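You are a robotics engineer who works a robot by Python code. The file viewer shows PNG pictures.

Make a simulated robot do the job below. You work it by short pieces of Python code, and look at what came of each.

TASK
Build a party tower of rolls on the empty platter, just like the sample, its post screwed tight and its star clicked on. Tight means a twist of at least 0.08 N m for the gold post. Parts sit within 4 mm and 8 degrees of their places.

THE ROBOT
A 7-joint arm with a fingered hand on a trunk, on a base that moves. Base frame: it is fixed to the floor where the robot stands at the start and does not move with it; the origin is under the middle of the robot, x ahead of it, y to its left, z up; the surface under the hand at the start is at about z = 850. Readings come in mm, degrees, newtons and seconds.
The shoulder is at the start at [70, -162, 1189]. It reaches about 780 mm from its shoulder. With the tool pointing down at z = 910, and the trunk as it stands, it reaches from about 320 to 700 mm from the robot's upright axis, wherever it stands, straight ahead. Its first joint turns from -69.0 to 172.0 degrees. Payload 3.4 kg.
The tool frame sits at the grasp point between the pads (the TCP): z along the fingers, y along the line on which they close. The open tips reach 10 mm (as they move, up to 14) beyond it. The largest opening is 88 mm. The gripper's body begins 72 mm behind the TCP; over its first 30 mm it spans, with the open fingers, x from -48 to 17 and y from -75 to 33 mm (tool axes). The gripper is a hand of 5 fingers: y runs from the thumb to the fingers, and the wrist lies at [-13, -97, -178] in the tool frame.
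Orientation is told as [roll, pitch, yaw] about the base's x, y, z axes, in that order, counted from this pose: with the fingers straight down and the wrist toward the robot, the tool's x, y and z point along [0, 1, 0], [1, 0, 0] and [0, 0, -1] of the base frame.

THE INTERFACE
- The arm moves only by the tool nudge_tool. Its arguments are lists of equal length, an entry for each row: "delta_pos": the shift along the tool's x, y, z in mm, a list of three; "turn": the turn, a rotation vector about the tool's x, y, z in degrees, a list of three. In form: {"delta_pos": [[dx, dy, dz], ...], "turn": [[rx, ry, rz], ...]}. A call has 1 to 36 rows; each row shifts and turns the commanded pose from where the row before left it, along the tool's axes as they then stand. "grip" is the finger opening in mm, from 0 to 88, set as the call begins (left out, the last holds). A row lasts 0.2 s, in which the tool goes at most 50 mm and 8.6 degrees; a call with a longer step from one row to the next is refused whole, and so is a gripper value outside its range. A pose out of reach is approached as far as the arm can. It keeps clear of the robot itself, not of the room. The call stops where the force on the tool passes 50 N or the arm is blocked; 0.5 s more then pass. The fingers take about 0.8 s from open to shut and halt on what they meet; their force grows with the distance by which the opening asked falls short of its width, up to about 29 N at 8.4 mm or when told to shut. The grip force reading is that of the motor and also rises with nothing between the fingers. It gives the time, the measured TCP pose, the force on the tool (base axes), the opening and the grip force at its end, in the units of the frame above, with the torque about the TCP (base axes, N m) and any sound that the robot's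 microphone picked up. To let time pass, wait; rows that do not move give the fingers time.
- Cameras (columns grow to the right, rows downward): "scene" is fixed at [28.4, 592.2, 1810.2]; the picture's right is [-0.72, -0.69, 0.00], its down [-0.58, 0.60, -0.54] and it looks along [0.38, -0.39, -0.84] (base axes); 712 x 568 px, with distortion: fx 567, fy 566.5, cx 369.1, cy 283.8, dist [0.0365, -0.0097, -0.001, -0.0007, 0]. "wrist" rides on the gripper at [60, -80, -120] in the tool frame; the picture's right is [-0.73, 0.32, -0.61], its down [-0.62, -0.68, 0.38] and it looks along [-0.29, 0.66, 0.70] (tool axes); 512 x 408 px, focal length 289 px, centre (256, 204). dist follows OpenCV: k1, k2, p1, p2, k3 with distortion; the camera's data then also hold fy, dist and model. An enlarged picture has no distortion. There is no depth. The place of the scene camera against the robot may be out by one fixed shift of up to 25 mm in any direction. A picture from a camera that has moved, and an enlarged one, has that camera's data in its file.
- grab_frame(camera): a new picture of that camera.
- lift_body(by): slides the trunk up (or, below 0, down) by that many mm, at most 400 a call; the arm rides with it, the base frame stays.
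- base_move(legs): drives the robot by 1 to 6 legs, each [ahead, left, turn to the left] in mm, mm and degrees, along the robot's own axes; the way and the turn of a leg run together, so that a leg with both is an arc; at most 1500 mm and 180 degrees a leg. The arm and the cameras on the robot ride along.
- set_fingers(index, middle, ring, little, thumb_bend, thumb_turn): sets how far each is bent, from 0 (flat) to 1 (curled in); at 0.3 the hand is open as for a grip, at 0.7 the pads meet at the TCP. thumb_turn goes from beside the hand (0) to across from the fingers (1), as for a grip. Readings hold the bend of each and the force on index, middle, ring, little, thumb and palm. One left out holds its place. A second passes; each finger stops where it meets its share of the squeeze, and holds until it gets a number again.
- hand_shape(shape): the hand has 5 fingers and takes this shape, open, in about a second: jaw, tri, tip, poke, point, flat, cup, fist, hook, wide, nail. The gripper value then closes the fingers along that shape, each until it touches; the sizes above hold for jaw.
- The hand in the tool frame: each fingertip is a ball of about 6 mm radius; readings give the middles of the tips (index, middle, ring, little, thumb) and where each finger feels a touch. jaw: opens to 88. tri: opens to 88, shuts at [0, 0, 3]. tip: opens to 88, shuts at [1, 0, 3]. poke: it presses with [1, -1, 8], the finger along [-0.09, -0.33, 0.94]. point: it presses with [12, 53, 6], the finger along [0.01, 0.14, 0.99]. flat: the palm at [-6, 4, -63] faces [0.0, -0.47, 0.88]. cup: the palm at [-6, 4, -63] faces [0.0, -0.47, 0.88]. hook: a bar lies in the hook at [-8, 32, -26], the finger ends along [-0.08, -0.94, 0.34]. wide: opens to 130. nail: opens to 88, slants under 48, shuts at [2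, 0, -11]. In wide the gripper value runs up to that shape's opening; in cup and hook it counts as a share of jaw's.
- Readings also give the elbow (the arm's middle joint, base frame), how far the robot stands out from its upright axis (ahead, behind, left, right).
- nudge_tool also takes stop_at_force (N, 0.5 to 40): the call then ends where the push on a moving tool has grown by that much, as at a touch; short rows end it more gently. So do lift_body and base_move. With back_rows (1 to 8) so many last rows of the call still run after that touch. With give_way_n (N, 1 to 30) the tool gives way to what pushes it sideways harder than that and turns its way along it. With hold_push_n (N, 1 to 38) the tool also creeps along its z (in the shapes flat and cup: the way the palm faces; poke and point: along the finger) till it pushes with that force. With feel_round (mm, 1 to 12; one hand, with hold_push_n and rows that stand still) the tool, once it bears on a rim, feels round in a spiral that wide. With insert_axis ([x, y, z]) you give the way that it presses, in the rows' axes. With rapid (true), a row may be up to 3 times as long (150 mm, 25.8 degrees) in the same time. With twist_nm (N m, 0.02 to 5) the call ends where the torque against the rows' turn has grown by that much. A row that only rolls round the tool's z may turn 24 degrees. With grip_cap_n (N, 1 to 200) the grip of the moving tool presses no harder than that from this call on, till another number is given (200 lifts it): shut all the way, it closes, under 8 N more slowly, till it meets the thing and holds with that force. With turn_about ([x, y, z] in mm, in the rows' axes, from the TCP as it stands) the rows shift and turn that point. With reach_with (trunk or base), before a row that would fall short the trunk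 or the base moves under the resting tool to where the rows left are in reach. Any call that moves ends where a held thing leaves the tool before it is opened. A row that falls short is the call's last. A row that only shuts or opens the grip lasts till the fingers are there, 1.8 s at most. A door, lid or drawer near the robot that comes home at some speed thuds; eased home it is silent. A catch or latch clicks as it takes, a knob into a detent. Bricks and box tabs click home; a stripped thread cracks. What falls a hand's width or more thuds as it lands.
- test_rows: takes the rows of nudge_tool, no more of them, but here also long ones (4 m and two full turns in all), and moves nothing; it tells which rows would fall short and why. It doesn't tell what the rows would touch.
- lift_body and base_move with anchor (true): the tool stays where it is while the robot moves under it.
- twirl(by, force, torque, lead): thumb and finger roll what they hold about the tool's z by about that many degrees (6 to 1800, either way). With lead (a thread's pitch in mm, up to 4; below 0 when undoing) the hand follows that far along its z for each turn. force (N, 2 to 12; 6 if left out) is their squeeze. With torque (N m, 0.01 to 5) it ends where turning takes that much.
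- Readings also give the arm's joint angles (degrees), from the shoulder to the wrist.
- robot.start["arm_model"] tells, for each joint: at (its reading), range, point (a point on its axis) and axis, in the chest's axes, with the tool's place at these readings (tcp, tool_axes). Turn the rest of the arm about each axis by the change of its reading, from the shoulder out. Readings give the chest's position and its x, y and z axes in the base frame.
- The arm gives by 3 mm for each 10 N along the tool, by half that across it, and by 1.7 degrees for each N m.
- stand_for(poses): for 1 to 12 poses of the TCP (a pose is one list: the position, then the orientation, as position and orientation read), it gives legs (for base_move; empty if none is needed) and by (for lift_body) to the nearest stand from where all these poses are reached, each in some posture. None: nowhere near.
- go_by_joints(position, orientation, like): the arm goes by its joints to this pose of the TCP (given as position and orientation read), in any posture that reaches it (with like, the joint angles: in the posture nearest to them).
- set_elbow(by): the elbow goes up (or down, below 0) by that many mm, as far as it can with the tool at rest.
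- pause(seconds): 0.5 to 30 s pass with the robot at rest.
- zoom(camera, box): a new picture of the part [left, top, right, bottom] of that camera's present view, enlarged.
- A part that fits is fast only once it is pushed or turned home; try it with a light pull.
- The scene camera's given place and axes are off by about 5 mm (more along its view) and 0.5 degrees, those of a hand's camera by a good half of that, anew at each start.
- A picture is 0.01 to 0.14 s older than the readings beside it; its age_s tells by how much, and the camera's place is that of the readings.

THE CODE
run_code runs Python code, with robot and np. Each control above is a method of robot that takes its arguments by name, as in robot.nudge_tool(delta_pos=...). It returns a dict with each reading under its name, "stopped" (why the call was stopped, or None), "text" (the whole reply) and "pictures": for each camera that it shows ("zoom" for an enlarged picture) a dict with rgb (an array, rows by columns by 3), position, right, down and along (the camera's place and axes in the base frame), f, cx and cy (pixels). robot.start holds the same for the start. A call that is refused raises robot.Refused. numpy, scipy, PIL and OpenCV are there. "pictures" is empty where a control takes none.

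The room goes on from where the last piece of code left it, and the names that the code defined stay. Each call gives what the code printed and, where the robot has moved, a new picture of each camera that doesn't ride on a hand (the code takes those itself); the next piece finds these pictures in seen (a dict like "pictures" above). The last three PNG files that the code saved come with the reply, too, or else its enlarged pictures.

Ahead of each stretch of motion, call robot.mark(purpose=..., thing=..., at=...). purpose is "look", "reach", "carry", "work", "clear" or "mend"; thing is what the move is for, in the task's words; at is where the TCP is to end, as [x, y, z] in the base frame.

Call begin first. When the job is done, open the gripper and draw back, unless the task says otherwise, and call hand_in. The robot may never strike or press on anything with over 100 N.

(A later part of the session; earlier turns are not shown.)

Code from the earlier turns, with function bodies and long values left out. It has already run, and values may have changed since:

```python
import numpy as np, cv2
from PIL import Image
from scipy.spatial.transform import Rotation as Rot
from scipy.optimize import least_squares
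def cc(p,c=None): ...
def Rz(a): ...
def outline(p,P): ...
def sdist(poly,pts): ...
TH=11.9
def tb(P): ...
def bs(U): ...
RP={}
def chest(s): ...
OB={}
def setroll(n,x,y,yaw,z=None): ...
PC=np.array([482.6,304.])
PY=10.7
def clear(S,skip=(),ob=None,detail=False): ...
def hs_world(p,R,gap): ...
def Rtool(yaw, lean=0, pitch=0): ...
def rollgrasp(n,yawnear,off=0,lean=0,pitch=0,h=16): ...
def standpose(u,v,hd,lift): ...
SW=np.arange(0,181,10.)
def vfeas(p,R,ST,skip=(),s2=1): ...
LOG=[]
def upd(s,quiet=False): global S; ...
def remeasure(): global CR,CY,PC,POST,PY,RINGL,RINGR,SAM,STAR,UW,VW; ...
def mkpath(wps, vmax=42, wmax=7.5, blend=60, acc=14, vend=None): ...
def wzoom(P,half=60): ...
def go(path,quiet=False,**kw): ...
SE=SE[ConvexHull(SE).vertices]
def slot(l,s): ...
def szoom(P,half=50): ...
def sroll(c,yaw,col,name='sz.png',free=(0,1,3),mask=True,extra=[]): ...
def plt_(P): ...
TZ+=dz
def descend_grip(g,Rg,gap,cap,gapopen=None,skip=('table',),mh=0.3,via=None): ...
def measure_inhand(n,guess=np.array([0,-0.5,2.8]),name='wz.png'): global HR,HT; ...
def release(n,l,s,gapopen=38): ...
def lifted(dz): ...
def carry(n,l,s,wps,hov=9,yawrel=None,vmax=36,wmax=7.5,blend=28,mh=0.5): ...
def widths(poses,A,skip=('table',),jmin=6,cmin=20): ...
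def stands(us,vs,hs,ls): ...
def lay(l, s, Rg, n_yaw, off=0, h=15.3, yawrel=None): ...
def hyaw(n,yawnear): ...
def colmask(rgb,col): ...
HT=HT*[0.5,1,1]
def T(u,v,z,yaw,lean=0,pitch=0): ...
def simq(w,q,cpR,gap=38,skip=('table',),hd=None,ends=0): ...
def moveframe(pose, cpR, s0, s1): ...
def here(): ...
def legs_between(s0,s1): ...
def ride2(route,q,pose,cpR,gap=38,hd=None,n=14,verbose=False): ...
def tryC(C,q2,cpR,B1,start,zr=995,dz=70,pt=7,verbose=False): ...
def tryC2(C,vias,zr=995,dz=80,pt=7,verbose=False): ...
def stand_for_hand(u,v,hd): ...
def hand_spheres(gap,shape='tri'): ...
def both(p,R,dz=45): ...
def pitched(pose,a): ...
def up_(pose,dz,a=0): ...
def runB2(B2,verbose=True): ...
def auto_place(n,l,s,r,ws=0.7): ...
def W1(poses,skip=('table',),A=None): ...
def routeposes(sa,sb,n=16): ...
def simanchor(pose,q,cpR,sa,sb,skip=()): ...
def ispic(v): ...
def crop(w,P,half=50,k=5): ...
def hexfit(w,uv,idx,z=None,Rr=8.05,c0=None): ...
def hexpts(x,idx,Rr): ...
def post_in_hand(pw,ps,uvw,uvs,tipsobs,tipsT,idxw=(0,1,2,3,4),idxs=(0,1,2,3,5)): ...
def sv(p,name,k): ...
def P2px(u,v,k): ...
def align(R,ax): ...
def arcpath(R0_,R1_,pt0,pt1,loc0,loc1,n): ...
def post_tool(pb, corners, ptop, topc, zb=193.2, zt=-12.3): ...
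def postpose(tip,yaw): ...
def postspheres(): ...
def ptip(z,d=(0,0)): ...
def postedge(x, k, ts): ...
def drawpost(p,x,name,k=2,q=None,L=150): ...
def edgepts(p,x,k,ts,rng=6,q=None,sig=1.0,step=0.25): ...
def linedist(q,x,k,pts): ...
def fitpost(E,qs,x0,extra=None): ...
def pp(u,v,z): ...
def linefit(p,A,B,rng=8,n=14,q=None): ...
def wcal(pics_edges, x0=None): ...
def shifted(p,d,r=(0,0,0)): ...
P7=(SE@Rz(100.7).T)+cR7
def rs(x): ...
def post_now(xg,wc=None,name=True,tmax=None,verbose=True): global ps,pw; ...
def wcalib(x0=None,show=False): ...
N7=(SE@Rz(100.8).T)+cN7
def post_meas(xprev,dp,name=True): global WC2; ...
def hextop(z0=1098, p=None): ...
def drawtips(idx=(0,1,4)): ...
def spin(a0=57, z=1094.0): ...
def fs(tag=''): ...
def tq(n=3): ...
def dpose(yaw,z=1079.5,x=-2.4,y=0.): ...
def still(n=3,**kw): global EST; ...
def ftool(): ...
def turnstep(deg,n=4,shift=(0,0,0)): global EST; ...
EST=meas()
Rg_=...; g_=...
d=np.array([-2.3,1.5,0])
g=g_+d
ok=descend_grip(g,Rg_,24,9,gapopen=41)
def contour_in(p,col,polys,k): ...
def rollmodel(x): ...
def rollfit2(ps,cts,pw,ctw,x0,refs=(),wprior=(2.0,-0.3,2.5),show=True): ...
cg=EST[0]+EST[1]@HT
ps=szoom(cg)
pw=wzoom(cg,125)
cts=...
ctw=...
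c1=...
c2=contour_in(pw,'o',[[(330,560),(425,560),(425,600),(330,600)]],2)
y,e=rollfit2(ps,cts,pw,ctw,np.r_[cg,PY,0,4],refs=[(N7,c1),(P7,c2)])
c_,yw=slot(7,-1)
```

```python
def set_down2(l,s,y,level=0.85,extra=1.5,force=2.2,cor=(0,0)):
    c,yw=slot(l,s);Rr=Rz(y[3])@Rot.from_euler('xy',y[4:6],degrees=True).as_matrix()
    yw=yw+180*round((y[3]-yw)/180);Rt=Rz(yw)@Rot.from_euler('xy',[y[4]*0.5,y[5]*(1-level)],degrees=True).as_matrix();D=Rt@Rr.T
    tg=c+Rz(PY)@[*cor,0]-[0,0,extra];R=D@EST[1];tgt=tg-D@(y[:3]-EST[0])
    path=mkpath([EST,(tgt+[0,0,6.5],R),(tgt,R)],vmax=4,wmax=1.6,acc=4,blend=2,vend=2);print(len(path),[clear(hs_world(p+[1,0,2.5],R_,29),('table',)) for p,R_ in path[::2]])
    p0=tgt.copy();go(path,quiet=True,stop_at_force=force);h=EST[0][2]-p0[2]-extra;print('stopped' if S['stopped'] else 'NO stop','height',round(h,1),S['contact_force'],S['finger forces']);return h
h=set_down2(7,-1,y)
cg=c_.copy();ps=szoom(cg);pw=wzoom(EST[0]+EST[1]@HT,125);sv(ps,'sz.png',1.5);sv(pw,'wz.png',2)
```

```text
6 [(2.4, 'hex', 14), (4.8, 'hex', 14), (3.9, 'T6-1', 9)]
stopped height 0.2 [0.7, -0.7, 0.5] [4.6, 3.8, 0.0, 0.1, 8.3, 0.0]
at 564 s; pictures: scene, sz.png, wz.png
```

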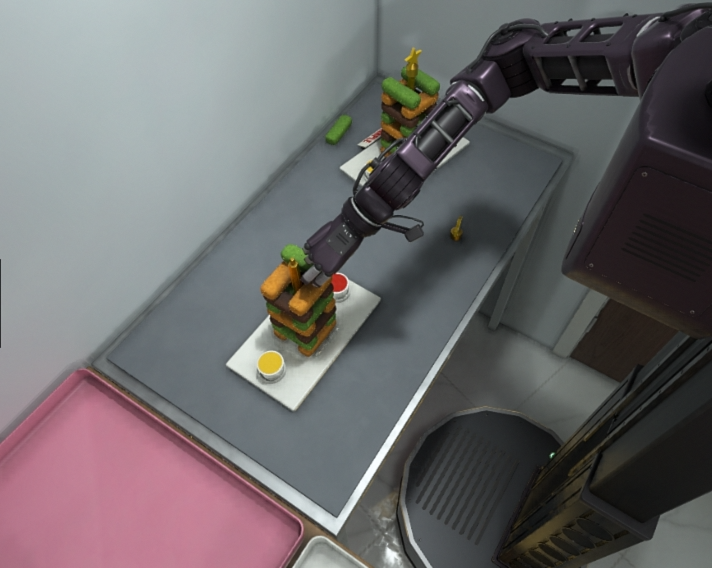

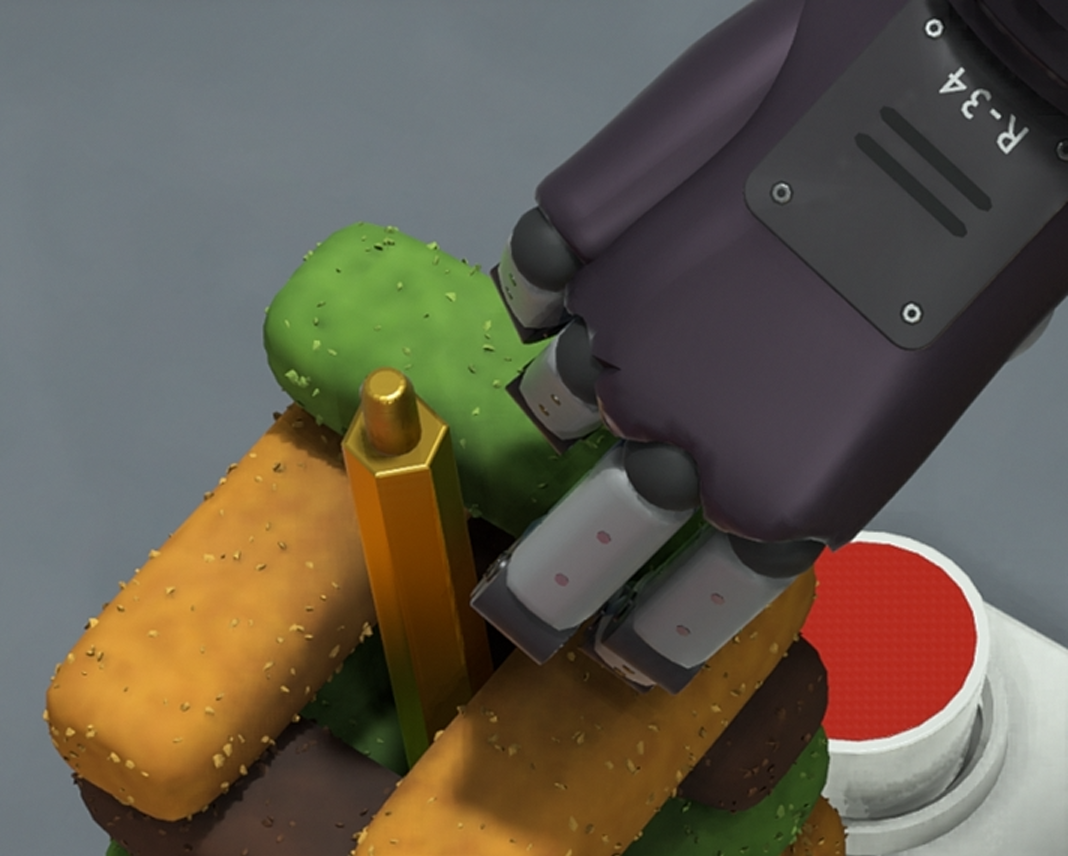

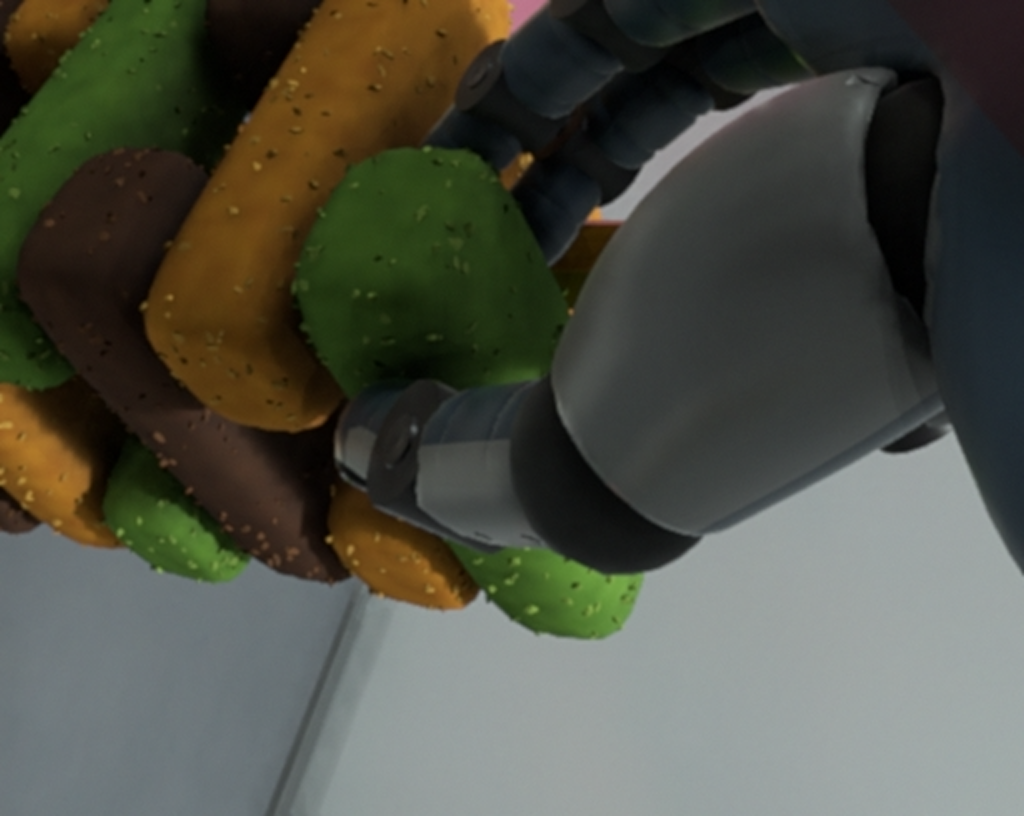

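```python
cts=contour_in(ps,'g',[[(250,210),(480,210),(480,285),(380,300),(335,430),(250,430)]],1.5)
ctw=contour_in(pw,'g',[[(280,130),(420,130),(400,200),(350,380),(280,380)],[(470,575),(520,600),(610,590),(650,590),(650,660),(470,660)]],2)
c1=contour_in(pw,'o',[[(130,270),(190,200),(200,330),(320,410),(320,445),(130,445)]],2)
c2=contour_in(pw,'o',[[(380,585),(465,585),(465,620),(380,620)]],2)
y2,e=rollfit2(ps,cts,pw,ctw,np.r_[c_,PY,0,0],refs=[(N7,c1),(P7,c2)])
print(y2.round(1),e,'vs slot',plt_(y2)-plt_(c_),y2[2]-c_[2],y2[3]-yw)
```

```text
[ 487.5  282.9 1062.1   11.3   -0.    -0.     1.8    0.7    3. ] 0.1584537611096486 vs slot [-1.  -0.5] 1.3895217917006448 0.8355886286514043
at 564 s; pictures: sz.png, wz.png
```

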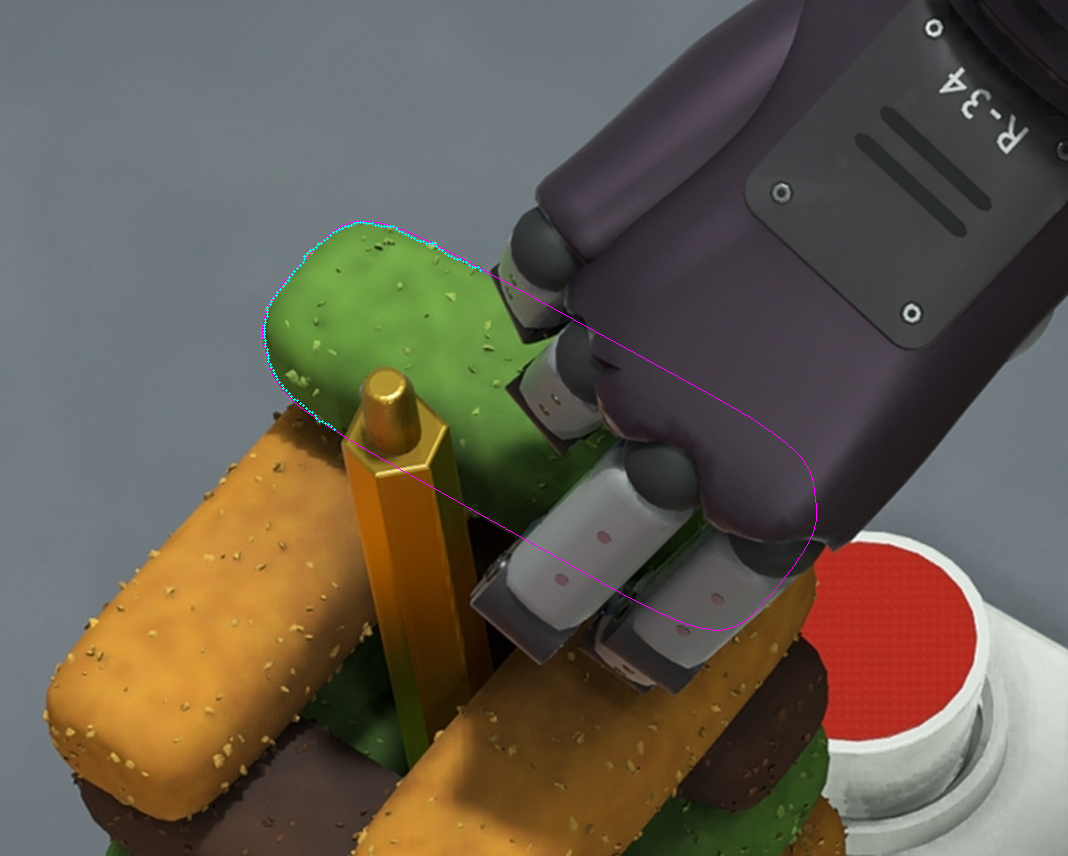

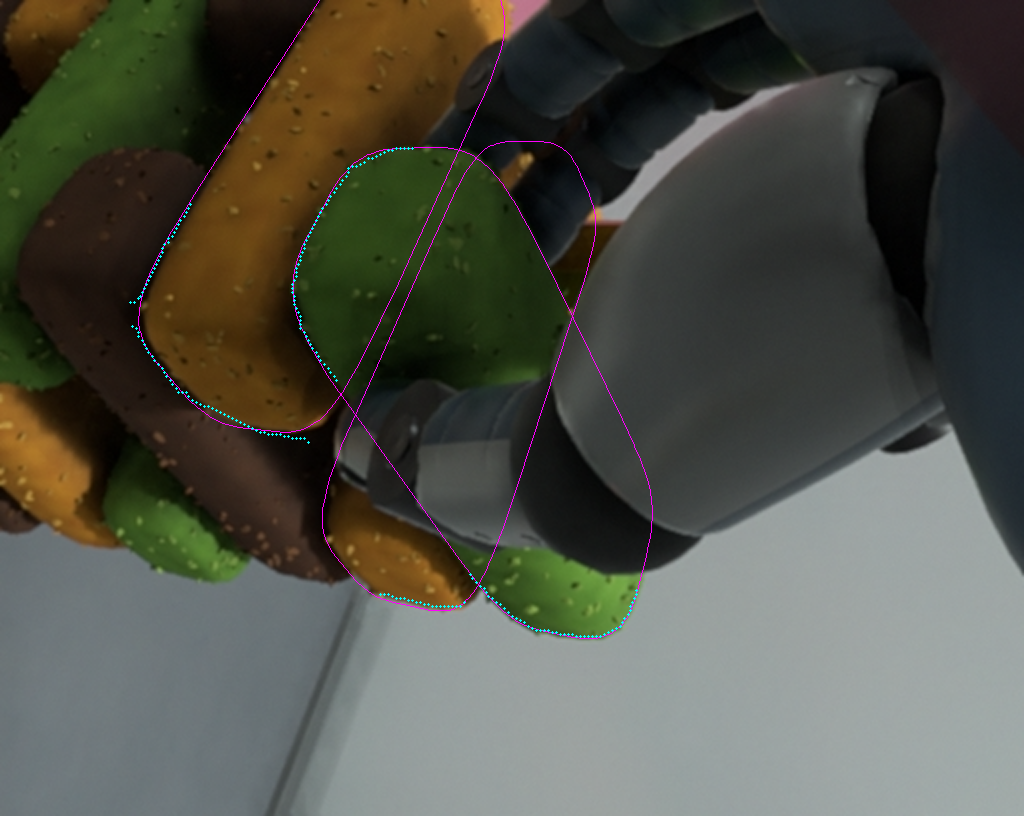

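```python
print(clear(hs_world(EST[0]+[1,0,2],EST[1],38),('table',)))
release('g4',7,-1,gapopen=38)
print(here(),S['chest position'],S['joint angles'],standpose(*here(),0)[0])
print(OB['sample'],OB['sign'],OB['splat'],OB['sstar'])
```

```text
(3.4, 'T6-1', 9)
released: vs slot [ 0.1 -0.8] 0.2 e 0.19 150 gap 37.2 [0.0, 0.0, 0.0, 0.0, 0.1, 0.1]
(np.float64(54.1098898308123), np.float64(110.31305372664359), -0.7000000000000011) [31.4, 114.3, 1452.7] [59.0, 24.7, -97.6, 100.8, 27.3, -37.0, 0.3] [  30.2  119.1 1188.5]
('box', array([ 661.5, -166.5,  972.5]), -1.0, array([ 45.5,  45.5, 101. ])) ('box', array([ 755.5, -166.5,  867.3]), -1.0, array([12, 58, 10])) ('box', array([ 661.5, -166.5,  866.5]), -1.0, array([ 79, 138,   6])) ('box', array([ 661.5, -166.5, 1131.5]), -1.0, array([ 4, 24, 22]))
at 566 s; pictures: scene, sz.png
```

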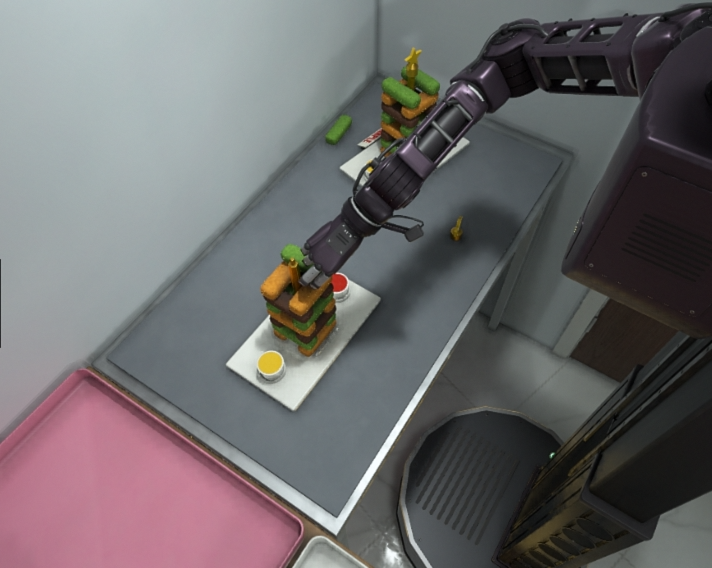

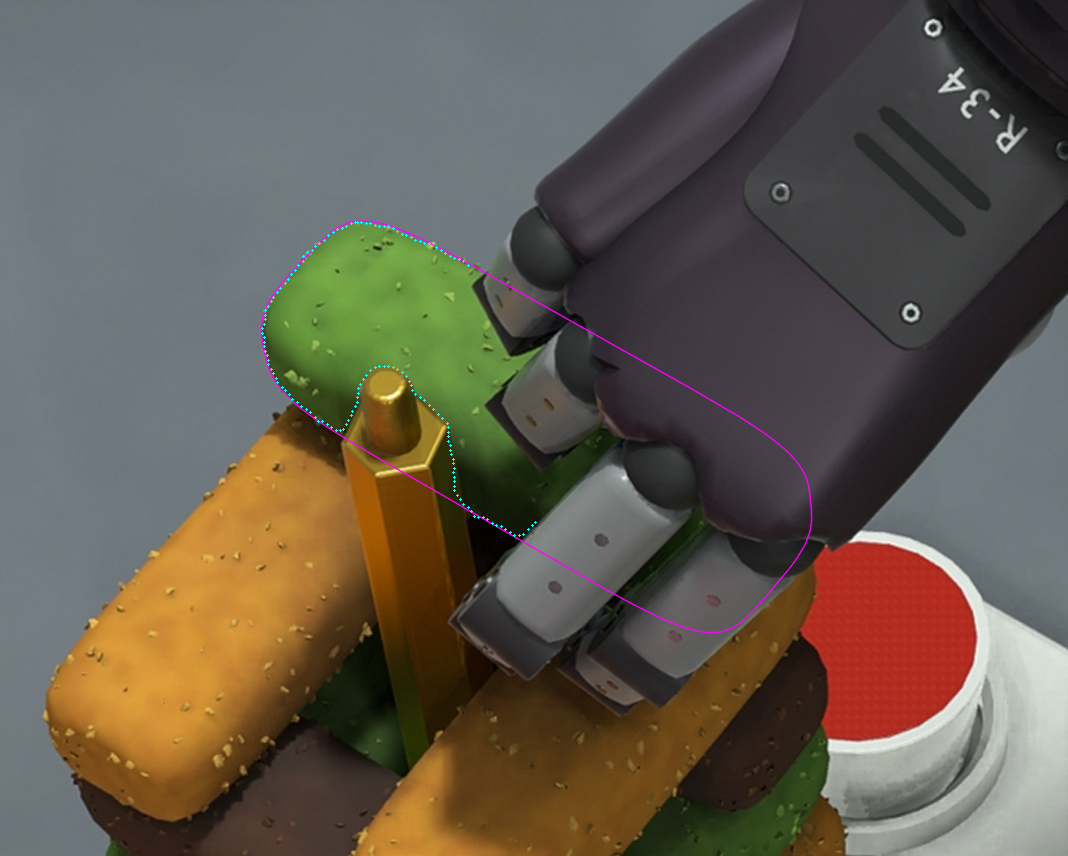

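```python
x,e,p_,ct=sroll(OB['g2'][1],OB['g2'][2],'g',name='g2.png',mask=False);print(x,e,RP['g2'])
for L in LOG:
    if L.get('position') is not None and tb(np.array(L['position']))[0]>740 and tb(np.array(L['position']))[1]<-150 and L['position'][2]<900:
        xx,yy,hh=L['robot x, y, heading'];print(L['clock'],tb(np.array(L['position'])),L['orientation'],'stand',tb(np.array([xx,yy,0]))[:2].round(),round(hh-TH,1),L['chest position'][2],L['joint angles'],L['contact_force'])
best=[]
for off in (19,22,25):
  for lean in (25,30,35,40,45):
    for pitch in (0,4,8,12,16):
        g,Rg=rollgrasp('g2',5,off,lean,pitch,15.3);g=g+bs([-3,0,0])-bs([0,0,0]);pp_,Rp=lay(7,1,Rg,hyaw('g2',5),off)
        Sx=hs_world(g,Rg,38);c1=clear(Sx,('table','g2'),detail=True);tbl=(Sx[:,2]-Sx[:,3]).min()-TZ
        best.append((min(c1[0][0],clear(hs_world(pp_,Rp,37),('table',))[0]),off,lean,pitch,c1[:3],round(tbl,1),clear(hs_world(pp_,Rp,37),('table',))))
for b in sorted(best,reverse=True)[:14]: print(b)
```

```text
[ 833.7 -112.8  872.8  107.2    0.     0. ] 0.14583087072581274 [ 833.3 -112.3  107.1]
201.5 [ 793.8 -438.5  875.9] [0.1, -7.9, 11.7] stand [193. -94.] 27.6 1348.4 [-8.9, 47.2, 13.3, 59.8, 58.4, -26.5, -9.2] [-0.3, 0.1, 0.9]
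202.8 [ 793.7 -438.6  875.8] [0.1, -7.8, 11.7] stand [193. -94.] 27.6 1348.4 [-8.9, 47.2, 13.3, 59.9, 58.3, -26.6, -9.2] [0.3, -0.1, -0.2]
(5.6, 25, 45, 4, [(5.6, 'farwall', 17), (25.4, 'sign', 26), (38.1, 'splat', 28)], np.float64(3.5), (5.7, 'T6-1', 25))
(5.4, 25, 40, 4, [(5.4, 'farwall', 17), (25.2, 'sign', 26), (39.4, 'syel', 8)], np.float64(3.8), (5.6, 'T6-1', 25))
(5.3, 25, 35, 4, [(5.3, 'farwall', 17), (25.1, 'sign', 26), (37.4, 'sample', 1)], np.float64(4.1), (5.5, 'T6-1', 25))
(5.3, 22, 45, 4, [(5.3, 'farwall', 17), (24.5, 'sign', 26), (38.1, 'syel', 8)], np.float64(3.5), (5.7, 'T6-1', 25))
(5.2, 22, 40, 4, [(5.2, 'farwall', 17), (24.4, 'sign', 26), (37.1, 'syel', 8)], np.float64(3.8), (5.6, 'T6-1', 25))
(5.1, 25, 30, 4, [(5.1, 'farwall', 17), (24.9, 'sign', 26), (25.0, 'sample', 0)], np.float64(4.5), (5.4, 'T6-1', 25))
(5.0, 22, 35, 4, [(5.0, 'farwall', 17), (24.3, 'sign', 26), (35.0, 'sample', 1)], np.float64(4.1), (5.5, 'T6-1', 25))
(4.9, 25, 25, 4, [(4.9, 'farwall', 17), (11.2, 'sample', 0), (24.7, 'sign', 26)], np.float64(4.9), (5.3, 'T6-1', 25))
(4.8, 22, 30, 4, [(4.8, 'farwall', 17), (22.1, 'sample', 0), (24.2, 'sign', 26)], np.float64(4.5), (5.4, 'T6-1', 25))
(4.6, 22, 25, 4, [(4.6, 'farwall', 17), (8.4, 'sample', 0), (24.1, 'sign', 26)], np.float64(4.9), (5.3, 'T6-1', 25))
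(4.0, 25, 45, 8, [(7.2, 'farwall', 12), (24.8, 'sign', 26), (34.5, 'splat', 28)], np.float64(3.9), (4.0, 'T6-1', 25))
(4.0, 22, 45, 8, [(6.9, 'farwall', 12), (23.8, 'sign', 26), (34.3, 'syel', 1)], np.float64(3.9), (4.0, 'T6-1', 25))
(3.9, 25, 40, 8, [(7.4, 'farwall', 12), (24.5, 'sign', 26), (35.3, 'syel', 8)], np.float64(3.8), (3.9, 'T6-1', 25))
(3.9, 22, 40, 8, [(7.1, 'farwall', 12), (23.6, 'sign', 26), (32.9, 'syel', 8)], np.float64(3.8), (3.9, 'T6-1', 25))
at 566 s; pictures: g2.png
```

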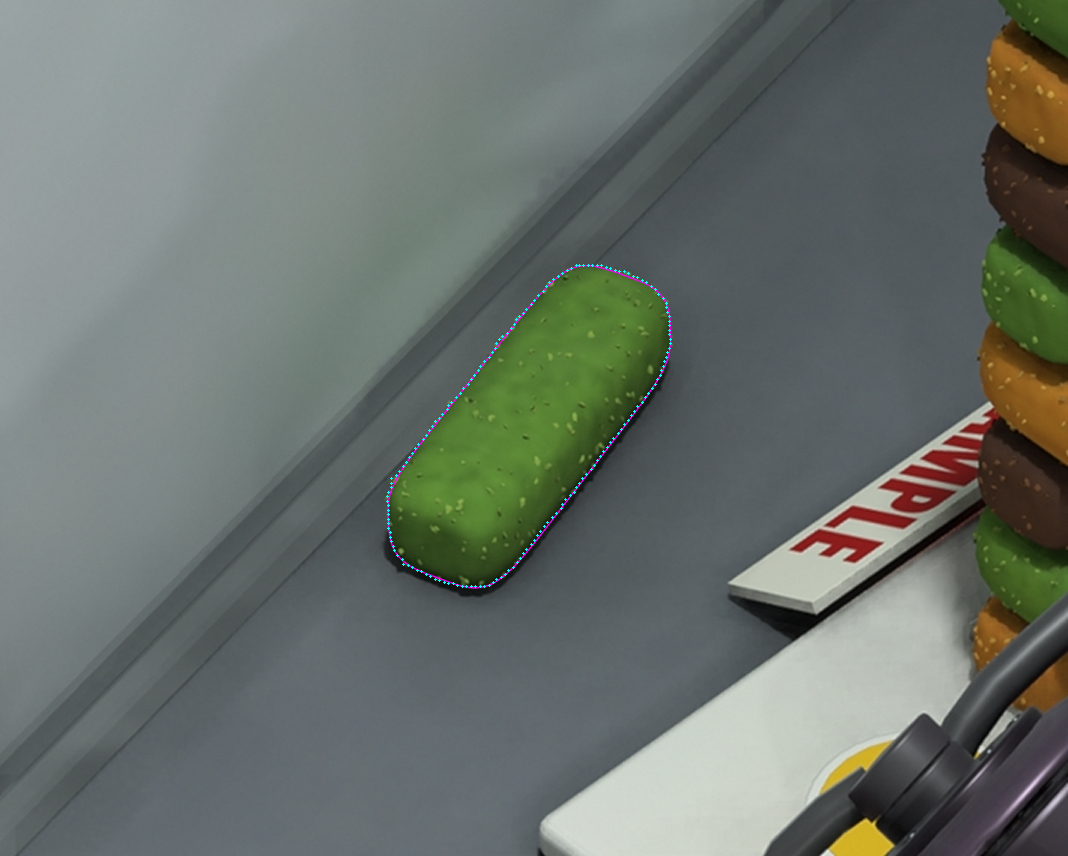

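```python
RP['g2']=np.array([833.6,-112.6,107.15]);setroll('g2',*RP['g2'])
OFFg,LEAN,PIT=21,35,4
g,Rg=rollgrasp('g2',5,OFFg,LEAN,PIT,15.3);pp_,Rp=lay(7,1,Rg,hyaw('g2',5),OFFg);print(tb(g),tb(pp_))
A=stands(np.arange(20,300,20),np.arange(-120,176,20),np.arange(-40,50,10),[100,160,210,264])
Wd=widths([(g,Rg),(g+[0,0,60],Rg),(pp_,Rp),(pp_+[0,0,50],Rp)],A,skip=('table','g2'),jmin=6,cmin=25)
m=Wd.min(1);h0=here();dist=np.hypot(A[:,0]-h0[0],A[:,1]-h0[1])+np.abs(A[:,2]-h0[2])*3+np.abs(A[:,3]-264)*0.7
print(len(A),m.max())
for k in sorted(set(m),reverse=True)[:7]:
    idx=np.where(m==k)[0];idx=idx[np.argsort(dist[idx])][:5];print(k,[(A[i].astype(int).tolist(),Wd[i].tolist()) for i in idx])
```

```text
[ 790.5 -261.2  875.6] [ 516.7  235.1 1063.5]
6348 9
9 [([120, 100, 0, 100], [15, 9, 10, 9]), ([160, 140, -10, 100], [15, 11, 9, 9]), ([160, 160, -10, 100], [15, 15, 10, 9])]
8 [([160, 120, 0, 160], [15, 15, 9, 8]), ([160, 100, 0, 160], [15, 11, 10, 8]), ([140, 140, 0, 100], [15, 11, 8, 8]), ([100, 40, 20, 160], [14, 9, 9, 8]), ([160, 120, -10, 100], [9, 8, 9, 9])]
7 [([160, 80, 0, 160], [7, 8, 10, 8]), ([140, 100, 10, 160], [16, 13, 9, 7]), ([100, 120, 10, 100], [16, 15, 8, 7]), ([100, 100, 10, 100], [15, 10, 8, 7]), ([140, 80, 10, 160], [9, 9, 8, 7])]
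6 [([200, 100, 0, 210], [15, 15, 13, 6]), ([120, 80, 0, 100], [6, 6, 10, 9]), ([180, 100, 0, 160], [6, 8, 8, 7]), ([80, 100, 20, 100], [16, 14, 7, 6]), ([120, 80, 20, 160], [13, 11, 9, 6])]
5 [([200, 80, 0, 210], [10, 10, 14, 5]), ([200, 60, 0, 210], [6, 5, 13, 5]), ([140, 100, 0, 100], [5, 5, 9, 9]), ([140, 60, 10, 160], [5, 7, 9, 8]), ([180, 60, 10, 210], [7, 6, 14, 5])]
4 [([180, 100, 10, 210], [16, 15, 13, 4]), ([180, 80, 10, 210], [12, 11, 13, 4]), ([240, 40, 0, 264], [15, 7, 11, 4]), ([180, 80, 0, 160], [4, 4, 8, 6]), ([260, 120, 0, 264], [16, 15, 8, 4])]
3 [([160, 60, 0, 160], [3, 5, 10, 7]), ([120, 60, 0, 100], [3, 4, 10, 9]), ([200, 40, 0, 210], [3, 4, 13, 4]), ([220, 60, 10, 264], [16, 13, 10, 3]), ([140, 80, 0, 100], [3, 5, 9, 9])]
at 566 s; pictures: none, as the robot has not moved
```

```python
pa=szoom([426.8,-68.9,885],22);sv(pa,'a.png',1.5)
pb_=szoom([661.5,-166.5,1115],26);sv(pb_,'b.png',1.5)
print(STAR,SAM)
```

```text
[426.8 -68.9] [ 661.5 -166.5]
at 566 s; pictures: a.png, b.png
```

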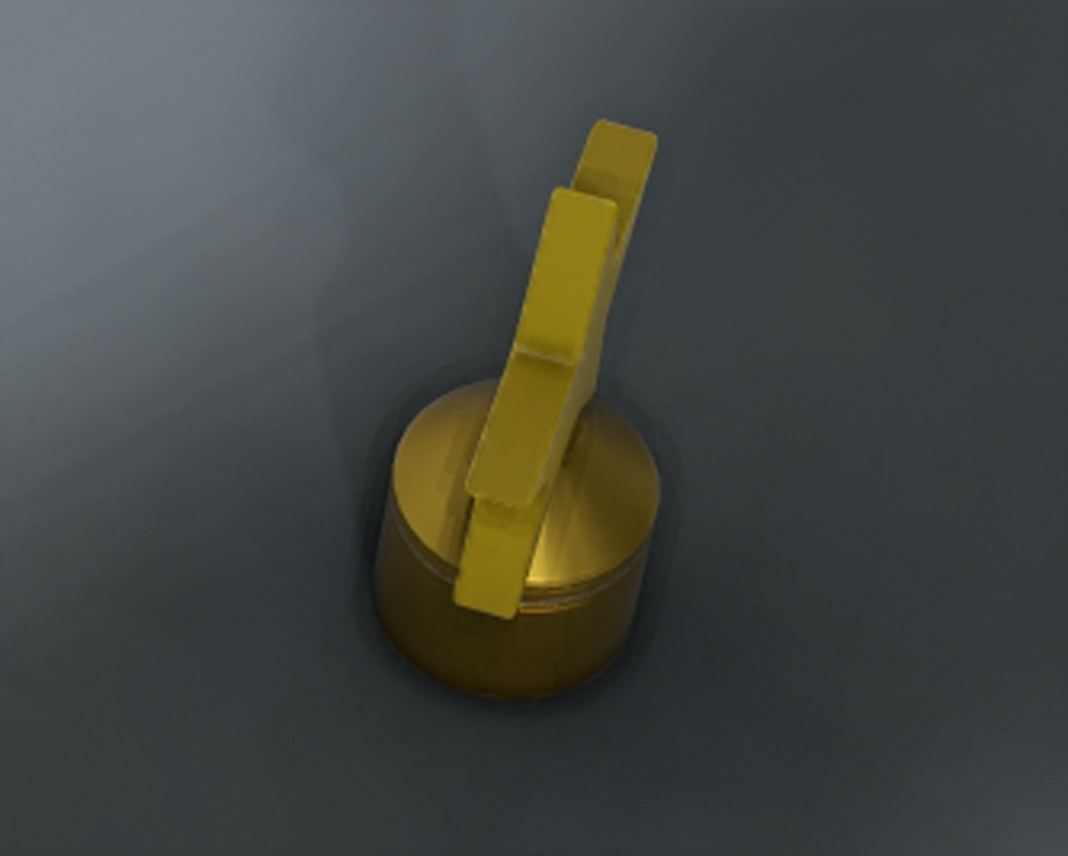

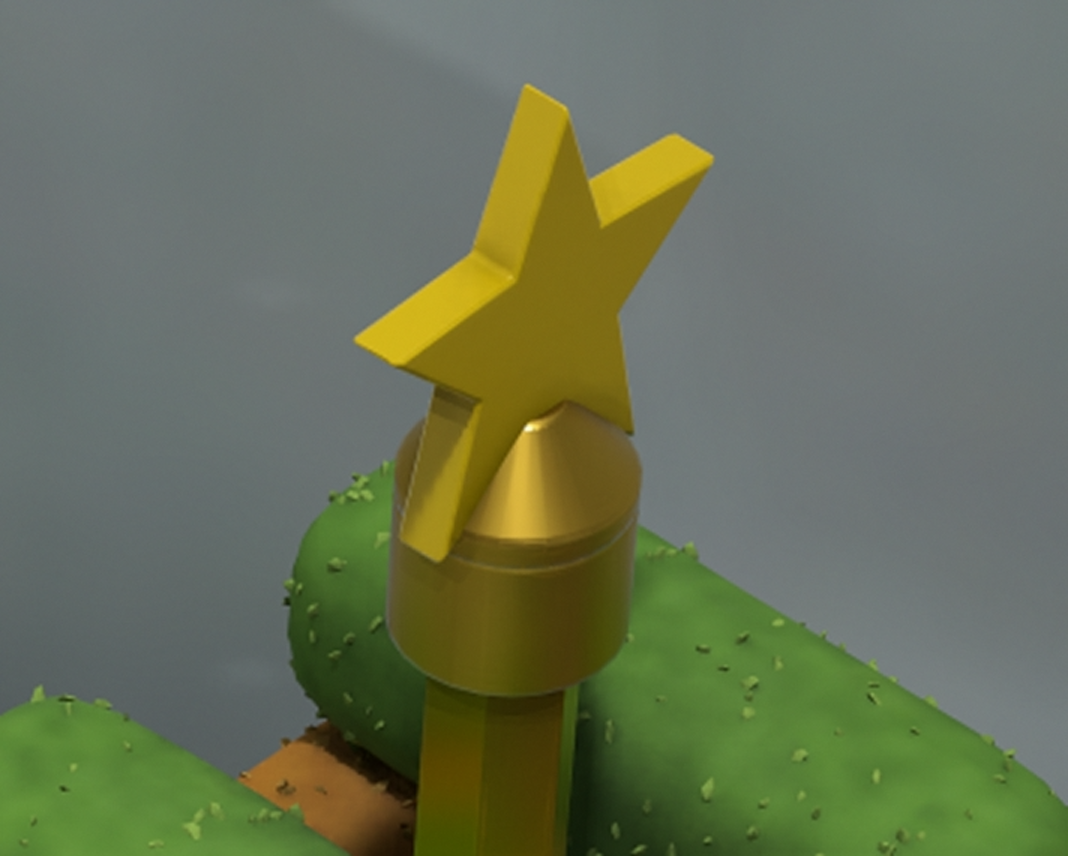

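```python
def starposes(lean,pitch=0):
    Rg=Rtool(25,lean,pitch);g=np.array([*STAR,TZ+43]);Rp=Rz(PY-25)@Rg;p=np.array([*PC,1094+43.]);return [(g,Rg),(g+[0,0,50],Rg),(p,Rp),(p+[0,0,30],Rp)]
A0=stands(np.arange(60,280,20),np.arange(20,176,20),np.arange(-30,40,10),[0]);LF=[60,100,130,160,190,220,264]
def wl(poses,skip):
    out=[]
    for l in LF:
        A=A0.copy();A[:,3]=l;out.append(widths(poses,A,skip=skip,jmin=6,cmin=25).min(1))
    return np.array(out).T
Wg=wl([(g,Rg),(g+[0,0,60],Rg),(pp_,Rp),(pp_+[0,0,50],Rp)],('table','g2'))
for lean in (-30,0,20,35):
    Ws=wl(starposes(lean),('table','star','hex','pin'))
    sc=np.minimum(Wg.max(1),Ws.max(1));sc2=np.minimum(Wg,Ws).max(1);print('lean',lean,'best star alone',Ws.max())
    for i in np.argsort(-(sc+0.5*sc2))[:6]: print('   ',A0[i,:3].astype(int).tolist(),Wg[i].tolist(),Ws[i].tolist())
```

```text
lean -30 best star alone 12
    [160, 120, -20] [8, 0, 0, 0, 0, 0, 0] [6, 5, 5, 5, 5, 6, 7]
    [180, 160, -20] [9, 0, 0, 0, 0, 0, 0] [5, 6, 6, 5, 5, 5, 7]
    [80, 100, 10] [7, 0, 0, 0, 0, 0, 0] [5, 5, 5, 5, 5, 5, 7]
    [80, 120, 10] [7, 0, 0, 0, 0, 0, 0] [5, 5, 5, 5, 5, 6, 7]
    [140, 140, -10] [10, 0, 0, 0, 0, 0, 0] [5, 5, 5, 5, 5, 5, 7]
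    [140, 160, -10] [10, 0, 0, 0, 0, 0, 0] [5, 5, 5, 5, 5, 6, 7]
lean 0 best star alone 6
    [160, 160, -10] [9, 9, 0, 0, 0, 0, 0] [0, 4, 4, 3, 3, 2, 1]
    [140, 100, 10] [0, 0, 6, 7, 0, 0, 0] [0, 0, 0, 4, 3, 3, 2]
    [140, 80, 10] [3, 3, 4, 7, 0, 0, 0] [0, 0, 0, 4, 4, 3, 2]
    [160, 100, 10] [0, 0, 0, 0, 6, 0, 0] [0, 0, 0, 3, 3, 2, 1]
    [160, 100, 0] [3, 4, 6, 8, 0, 0, 0] [0, 0, 0, 3, 2, 2, 1]
    [160, 120, 0] [0, 0, 8, 8, 0, 0, 0] [0, 0, 0, 3, 3, 2, 2]
lean 20 best star alone 3
    [120, 160, 0] [8, 0, 0, 0, 0, 0, 0] [0, 0, 0, 2, 2, 1, 1]
    [80, 100, 10] [7, 0, 0, 0, 0, 0, 0] [0, 0, 0, 2, 2, 2, 1]
    [100, 100, 10] [5, 7, 0, 0, 0, 0, 0] [0, 0, 0, 0, 1, 2, 1]
    [100, 120, 10] [7, 7, 0, 0, 0, 0, 0] [0, 0, 0, 1, 1, 2, 1]
    [80, 120, 10] [7, 0, 0, 0, 0, 0, 0] [0, 0, 0, 2, 2, 1, 1]
    [120, 20, 20] [2, 2, 2, 3, 7, 0, 0] [0, 0, 0, 0, 1, 0, 0]
lean 35 best star alone 0
    [60, 20, -30] [0, 0, 0, 0, 0, 0, 0] [0, 0, 0, 0, 0, 0, 0]
    [60, 20, -20] [0, 0, 0, 0, 0, 0, 0] [0, 0, 0, 0, 0, 0, 0]
    [60, 20, -10] [0, 0, 0, 0, 0, 0, 0] [0, 0, 0, 0, 0, 0, 0]
    [60, 20, 0] [0, 0, 0, 0, 0, 0, 0] [0, 0, 0, 0, 0, 0, 0]
    [60, 20, 10] [3, 0, 0, 0, 0, 0, 0] [0, 0, 0, 0, 0, 0, 0]
    [60, 20, 20] [2, 5, 0, 0, 0, 0, 0] [0, 0, 0, 0, 0, 0, 0]
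at 566 s; pictures: none, as the robot has not moved
```

```python
def simall(stn,lift,sl=-28,lift2=None,verbose=True,Pq=(735,-120,985,8,33)):
    q=np.array(S['joint angles']);cpR=chest(S);s0=here();dz=1188.5+lift-cpR[0][2]
    Pafter=T(*Pq);P1,_=moveframe((Pafter[0]-[0,0,dz],Pafter[1]),cpR,stn,s0);res={}
    w1=[EST,(EST[0]+[-6,-2,52],EST[1]),T(530,95,1140,65,30),P1]
    q,res['away']=simq(w1,q,cpR,gap=38)
    wr,wb,ps_,c2=ride2([s0,stn],q,P1,cpR);res['ride']=(wr,wb,tb(P1[0]).round().tolist())
    c2=(c2[0]+[0,0,dz],c2[1]);ps_=(ps_[0]+[0,0,dz],ps_[1])
    w2=[ps_,(g+bs([-22,25,85])-bs([0,0,0]),Rg),(g+[0,0,42],Rg),(g,Rg)];q,res['pick']=simq(w2,q,c2,gap=38,skip=('table','g2'))
    w3=[(g,Rg),(g+[0,0,42],Rg),T(745,-170,990,10,35,4),T(620,30,1120,45,35,4),T(530,200,1150,85,35,4),(pp_+[0,3,50],Rp),(pp_,Rp)];q,res['carry']=simq(w3,q,c2,gap=29,skip=('table','g2'))
    sp=starposes(sl)
    w4=[(pp_,Rp),(pp_+[0,0,62],Rp),T(480,90,1140,55,10),T(430,-80,1030,20,sl*0.7),sp[1],sp[0]]
    if lift2 is not None: c2=(c2[0]+[0,0,lift2-lift],c2[1])
    q,res['star pick']=simq(w4,q,c2,gap=30,skip=('table','star'))
    w5=[sp[0],sp[1],T(450,-20,1080,8,sl),T(520,140,1170,0,sl),sp[3],sp[2]];q,res['star place']=simq(w5,q,c2,gap=10,skip=('table','star'))
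    print('==',stn,lift)
    for k,v in res.items(): print('  ',k,v)
    return w1
for stn,lift in (((160,160,-10),100),((160,120,0),160),((140,140,-10),60),((150,140,-5),120)): simall(stn,lift)
```

```text
== (160, 160, -10) 100
   away {'n': 14, 'err': np.float64(0.2), 'M': [9.0, 27.0], 'arm': (187.4, 'T7-1'), 'hand': (2.8, 'T7-1'), 'body': 189, 'q': [64, 34, -79, 87, 21, -72, 33], 'sw': 101}
   ride ((55.7, 'farwall', 17), 35, [667.0, -73.0, 1149.0])
   pick {'n': 8, 'err': np.float64(0.2), 'M': [11.0, 42.0], 'arm': (27.2, 'sample'), 'hand': (1.7, 'farwall'), 'body': 197, 'q': [60, 19, -79, 24, 23, -24, 22], 'sw': 96}
   carry {'n': 22, 'err': np.float64(0.3), 'M': [0.0, 4.0], 'arm': (27.6, 'sample'), 'hand': (3.5, 'farwall'), 'body': 82, 'q': [68, 17, -90, 135, 28, -68, 11], 'sw': 104}
   star pick {'n': 20, 'err': np.float64(15.0), 'M': [0.0, 1.0], 'arm': (130.2, 'T7-1'), 'hand': (6.5, 'hex'), 'body': 64, 'q': [69, 87, -124, 111, 164, -12, -74], 'sw': 48}
   star place {'n': 17, 'err': np.float64(15.0), 'M': [0.0, 9.0], 'arm': (147.2, 'rightwall'), 'hand': (16.7, 'pin'), 'body': 99, 'q': [100, 20, -99, 136, 46, -72, 129], 'sw': 79}
== (160, 120, 0) 160
   away {'n': 15, 'err': np.float64(0.2), 'M': [9.0, 27.0], 'arm': (187.7, 'T7-1'), 'hand': (2.8, 'T7-1'), 'body': 189, 'q': [55, 40, -78, 89, 14, -72, 43], 'sw': 99}
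   ride ((55.7, 'farwall', 17), 71, [626.0, -137.0, 1089.0])
   pick {'n': 8, 'err': np.float64(0.2), 'M': [10.0, 46.0], 'arm': (24.0, 'sample'), 'hand': (1.7, 'farwall'), 'body': 199, 'q': [51, 25, -78, 25, 7, -24, 43], 'sw': 91}
   carry {'n': 22, 'err': np.float64(0.2), 'M': [0.0, 3.0], 'arm': (24.5, 'sample'), 'hand': (3.5, 'farwall'), 'body': 92, 'q': [71, 18, -106, 130, 11, -66, 30], 'sw': 94}
   star pick {'n': 20, 'err': np.float64(15.0), 'M': [0.0, 4.0], 'arm': (116.4, 'rightwall'), 'hand': (6.5, 'hex'), 'body': 46, 'q': [69, 80, -147, 108, 77, 25, 16], 'sw': 20}
   star place {'n': 17, 'err': np.float64(15.0), 'M': [0.0, 1.0], 'arm': (116.2, 'rightwall'), 'hand': (16.7, 'pin'), 'body': 76, 'q': [-65, 145, 35, 140, 163, 41, -6], 'sw': 50}
== (140, 140, -10) 60
   away {'n': 14, 'err': np.float64(0.2), 'M': [5.0, 27.0], 'arm': (187.4, 'T7-1'), 'hand': (2.8, 'T7-1'), 'body': 189, 'q': [69, 30, -78, 85, 25, -76, 30], 'sw': 102}
   ride ((55.7, 'farwall', 17), 62, [683.0, -50.0, 1189.0])
   pick {'n': 8, 'err': np.float64(0.3), 'M': [7.0, 42.0], 'arm': (19.0, 'sample'), 'hand': (1.7, 'farwall'), 'body': 205, 'q': [63, 20, -78, 32, 24, -33, 21], 'sw': 98}
   carry {'n': 22, 'err': np.float64(0.3), 'M': [0.0, 11.0], 'arm': (19.6, 'sample'), 'hand': (3.5, 'farwall'), 'body': 98, 'q': [77, 13, -88, 130, 36, -67, 14], 'sw': 100}
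   star pick {'n': 20, 'err': np.float64(14.8), 'M': [0.0, 2.0], 'arm': (126.7, 'rightwall'), 'hand': (6.5, 'hex'), 'body': 80, 'q': [64, 90, -110, 119, 121, -13, -27], 'sw': 58}
   star place {'n': 17, 'err': np.float64(15.0), 'M': [1.0, 14.0], 'arm': (127.1, 'rightwall'), 'hand': (16.7, 'pin'), 'body': 111, 'q': [106, 17, -95, 129, 56, -69, 125], 'sw': 77}
== (150, 140, -5) 120
   away {'n': 14, 'err': np.float64(0.2), 'M': [9.0, 27.0], 'arm': (187.9, 'T7-1'), 'hand': (2.8, 'T7-1'), 'body': 189, 'q': [61, 36, -78, 87, 19, -72, 36], 'sw': 100}
   ride ((55.7, 'farwall', 17), 57, [657.0, -105.0, 1129.0])
   pick {'n': 8, 'err': np.float64(0.2), 'M': [11.0, 44.0], 'arm': (25.5, 'sample'), 'hand': (1.7, 'farwall'), 'body': 197, 'q': [57, 21, -78, 21, 18, -23, 28], 'sw': 95}
   carry {'n': 22, 'err': np.float64(0.3), 'M': [0.0, 5.0], 'arm': (26.0, 'sample'), 'hand': (3.5, 'farwall'), 'body': 94, 'q': [68, 19, -94, 132, 23, -67, 15], 'sw': 102}
   star pick {'n': 20, 'err': np.float64(15.0), 'M': [0.0, 1.0], 'arm': (131.1, 'rightwall'), 'hand': (6.5, 'hex'), 'body': 65, 'q': [-34, 83, -21, 111, 151, -10, -65], 'sw': 51}
   star place {'n': 17, 'err': np.float64(15.0), 'M': [1.0, 1.0], 'arm': (130.8, 'rightwall'), 'hand': (16.7, 'pin'), 'body': 96, 'q': [-65, 146, 61, 139, 40, -46, 135], 'sw': 65}
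at 566 s; pictures: none, as the robot has not moved
```

```python
def sim2(G,H,sl=-25,Pq=(740,-125,985,8,33),Pb=(735,-120,1000,10,35,4),verbose=True,lift=264):
    q=np.array(S['joint angles']);cpR=chest(S);s0=here();res={};dz=1188.5+lift-cpR[0][2]
    Pa=T(*Pq);P1,_=moveframe((Pa[0]-[0,0,dz],Pa[1]),cpR,G,s0)
    w1=[EST,(EST[0]+[-6,-2,52],EST[1]),T(520,85,1125,62,30),P1]
    q,res['away']=simq(w1,q,cpR,gap=38)
    wr,wb,ps_,c2=ride2([s0,G],q,P1,cpR);res['ride']=(wr,wb,tb(P1[0]).round().tolist());c2=(c2[0]+[0,0,dz],c2[1]);ps_=(ps_[0]+[0,0,dz],ps_[1])
    w2=[ps_,(g+bs([-18,22,80]),Rg),(g+[0,0,42],Rg),(g,Rg)];q,res['pick']=simq(w2,q,c2,gap=38,skip=('table','g2'))
    w3=[(g,Rg),(g+[0,0,42],Rg),(g+bs([-18,25,85]),Rg),T(*Pb)];q,res['out']=simq(w3,q,c2,gap=29,skip=('table','g2'))
    c2=(c2[0]-[0,0,dz],c2[1]);Pb_=(w3[-1][0]-[0,0,dz],w3[-1][1])
    wr,wb,ps_,c3=ride2([G,H],q,Pb_,c2);res['back']=(wr,wb,tb(ps_[0]).round().tolist())
    w4=[ps_,T(525,60,1110,50,35,4),T(515,200,1150,85,35,4),(pp_+[0,3,50],Rp),(pp_,Rp)];q,res['carry']=simq(w4,q,c3,gap=29,skip=('table','g2'))
    sp=starposes(sl)
    w5=[(pp_,Rp),(pp_+[0,0,62],Rp),T(490,100,1130,60,15),T(440,-70,1000,25,sl*0.6),sp[1],sp[0]];q,res['star pick']=simq(w5,q,c3,gap=30,skip=('table','star'))
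    w6=[sp[0],sp[1],T(470,0,1070,8,sl),T(530,140,1165,0,sl),sp[3],sp[2]];q,res['star place']=simq(w6,q,c3,gap=10,skip=('table','star'))
    print('==',G,H,sl)
    for k,v in res.items(): print('  ',k,v)
    return w1
A=stands(np.arange(160,300,10),np.arange(40,176,10),[-10,-5,0,5,10],[264])
out=[]
j,cl,bd=vfeas(g,Rg,A,('table','g2'));j2,cl2,bd2=vfeas(g+[0,0,60],Rg,A,('table','g2'))
k=(SW>=80)&(SW<=130);sc=np.where((j>8)&(j2>8),np.minimum(cl,cl2),-99)[:,k].min(1)
for i in np.argsort(-sc)[:4]: print(A[i].tolist(),sc[i].round())
for i in np.where((A[:,2]==0)&(sc>15))[0][::3]: print(A[i,:2].astype(int).tolist(),sc[i].round(),end='; ')
print()
sim2((255,135,0),(60,110,0));sim2((255,135,0),(20,130,0),-32)
```

```text
[250.0, 140.0, 10.0, 264.0] 35.0
[250.0, 130.0, 10.0, 264.0] 33.0
[240.0, 120.0, 10.0, 264.0] 32.0
[260.0, 130.0, 5.0, 264.0] 32.0
[240, 40] 16.0; [250, 60] 18.0; [250, 90] 27.0; [260, 80] 21.0; [260, 110] 30.0; [270, 80] 18.0; [270, 110] 27.0; [280, 80] 15.0; [280, 110] 25.0; [290, 90] 16.0; [290, 120] 26.0; 
== (255, 135, 0) (60, 110, 0) -25
   away {'n': 15, 'err': np.float64(0.2), 'M': [13.0, 26.0], 'arm': (187.7, 'T7-1'), 'hand': (2.8, 'T7-1'), 'body': 180, 'q': [37, 44, -79, 92, -2, -68, 56], 'sw': 95}
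   ride ((50.7, 'farwall', 17), 28, [536.0, -156.0, 985.0])
   pick {'n': 8, 'err': np.float64(3.0), 'M': [12.0, 43.0], 'arm': (30.4, 'sample'), 'hand': (1.7, 'farwall'), 'body': 177, 'q': [35, 20, -54, 14, -51, -15, 82], 'sw': 107}
   out {'n': 9, 'err': np.float64(0.1), 'M': [14.0, 47.0], 'arm': (31.2, 'sample'), 'hand': (3.5, 'farwall'), 'body': 186, 'q': [18, 40, -53, 97, -14, -67, 41], 'sw': 115}
   back ((72.5, 'farwall', 17), 33, [540.0, -145.0, 1000.0])
   carry {'n': 16, 'err': np.float64(0.2), 'M': [10.0, 24.0], 'arm': (141.1, 'T7-1'), 'hand': (5.8, 'T6-1'), 'body': 158, 'q': [42, 17, -79, 97, 18, -43, -13], 'sw': 122}
   star pick {'n': 19, 'err': np.float64(0.3), 'M': [12.0, 22.0], 'arm': (145.4, 'rightwall'), 'hand': (6.5, 'hex'), 'body': 170, 'q': [-1, 52, -41, 75, 120, -20, -50], 'sw': 81}
   star place {'n': 17, 'err': np.float64(15.0), 'M': [0.0, 4.0], 'arm': (142.9, 'rightwall'), 'hand': (16.9, 'pin'), 'body': 192, 'q': [95, 12, -143, 104, 164, 38, 2], 'sw': 45}
== (255, 135, 0) (20, 130, 0) -32
   away {'n': 15, 'err': np.float64(0.2), 'M': [13.0, 26.0], 'arm': (187.7, 'T7-1'), 'hand': (2.8, 'T7-1'), 'body': 180, 'q': [37, 44, -79, 92, -2, -68, 56], 'sw': 95}
   ride ((50.7, 'farwall', 17), 28, [536.0, -156.0, 985.0])
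   pick {'n': 8, 'err': np.float64(3.0), 'M': [12.0, 43.0], 'arm': (30.4, 'sample'), 'hand': (1.7, 'farwall'), 'body': 177, 'q': [35, 20, -54, 14, -51, -15, 82], 'sw': 107}
   out {'n': 9, 'err': np.float64(0.1), 'M': [14.0, 47.0], 'arm': (31.2, 'sample'), 'hand': (3.5, 'farwall'), 'body': 186, 'q': [18, 40, -53, 97, -14, -67, 41], 'sw': 115}
   back ((75.3, 'farwall', 17), 32, [500.0, -125.0, 1000.0])
   carry {'n': 16, 'err': np.float64(0.2), 'M': [14.0, 30.0], 'arm': (145.1, 'T7-1'), 'hand': (5.8, 'T6-1'), 'body': 178, 'q': [46, 18, -79, 90, 27, -37, -18], 'sw': 116}
   star pick {'n': 19, 'err': np.float64(0.2), 'M': [19.0, 30.0], 'arm': (152.4, 'T7-1'), 'hand': (6.5, 'hex'), 'body': 180, 'q': [9, 45, -37, 55, 128, -39, -59], 'sw': 92}
   star place {'n': 17, 'err': np.float64(0.3), 'M': [15.0, 33.0], 'arm': (174.1, 'rightwall'), 'hand': (16.3, 'pin'), 'body': 179, 'q': [41, 19, -59, 100, 23, -62, 77], 'sw': 130}
at 566 s; pictures: none, as the robot has not moved
```

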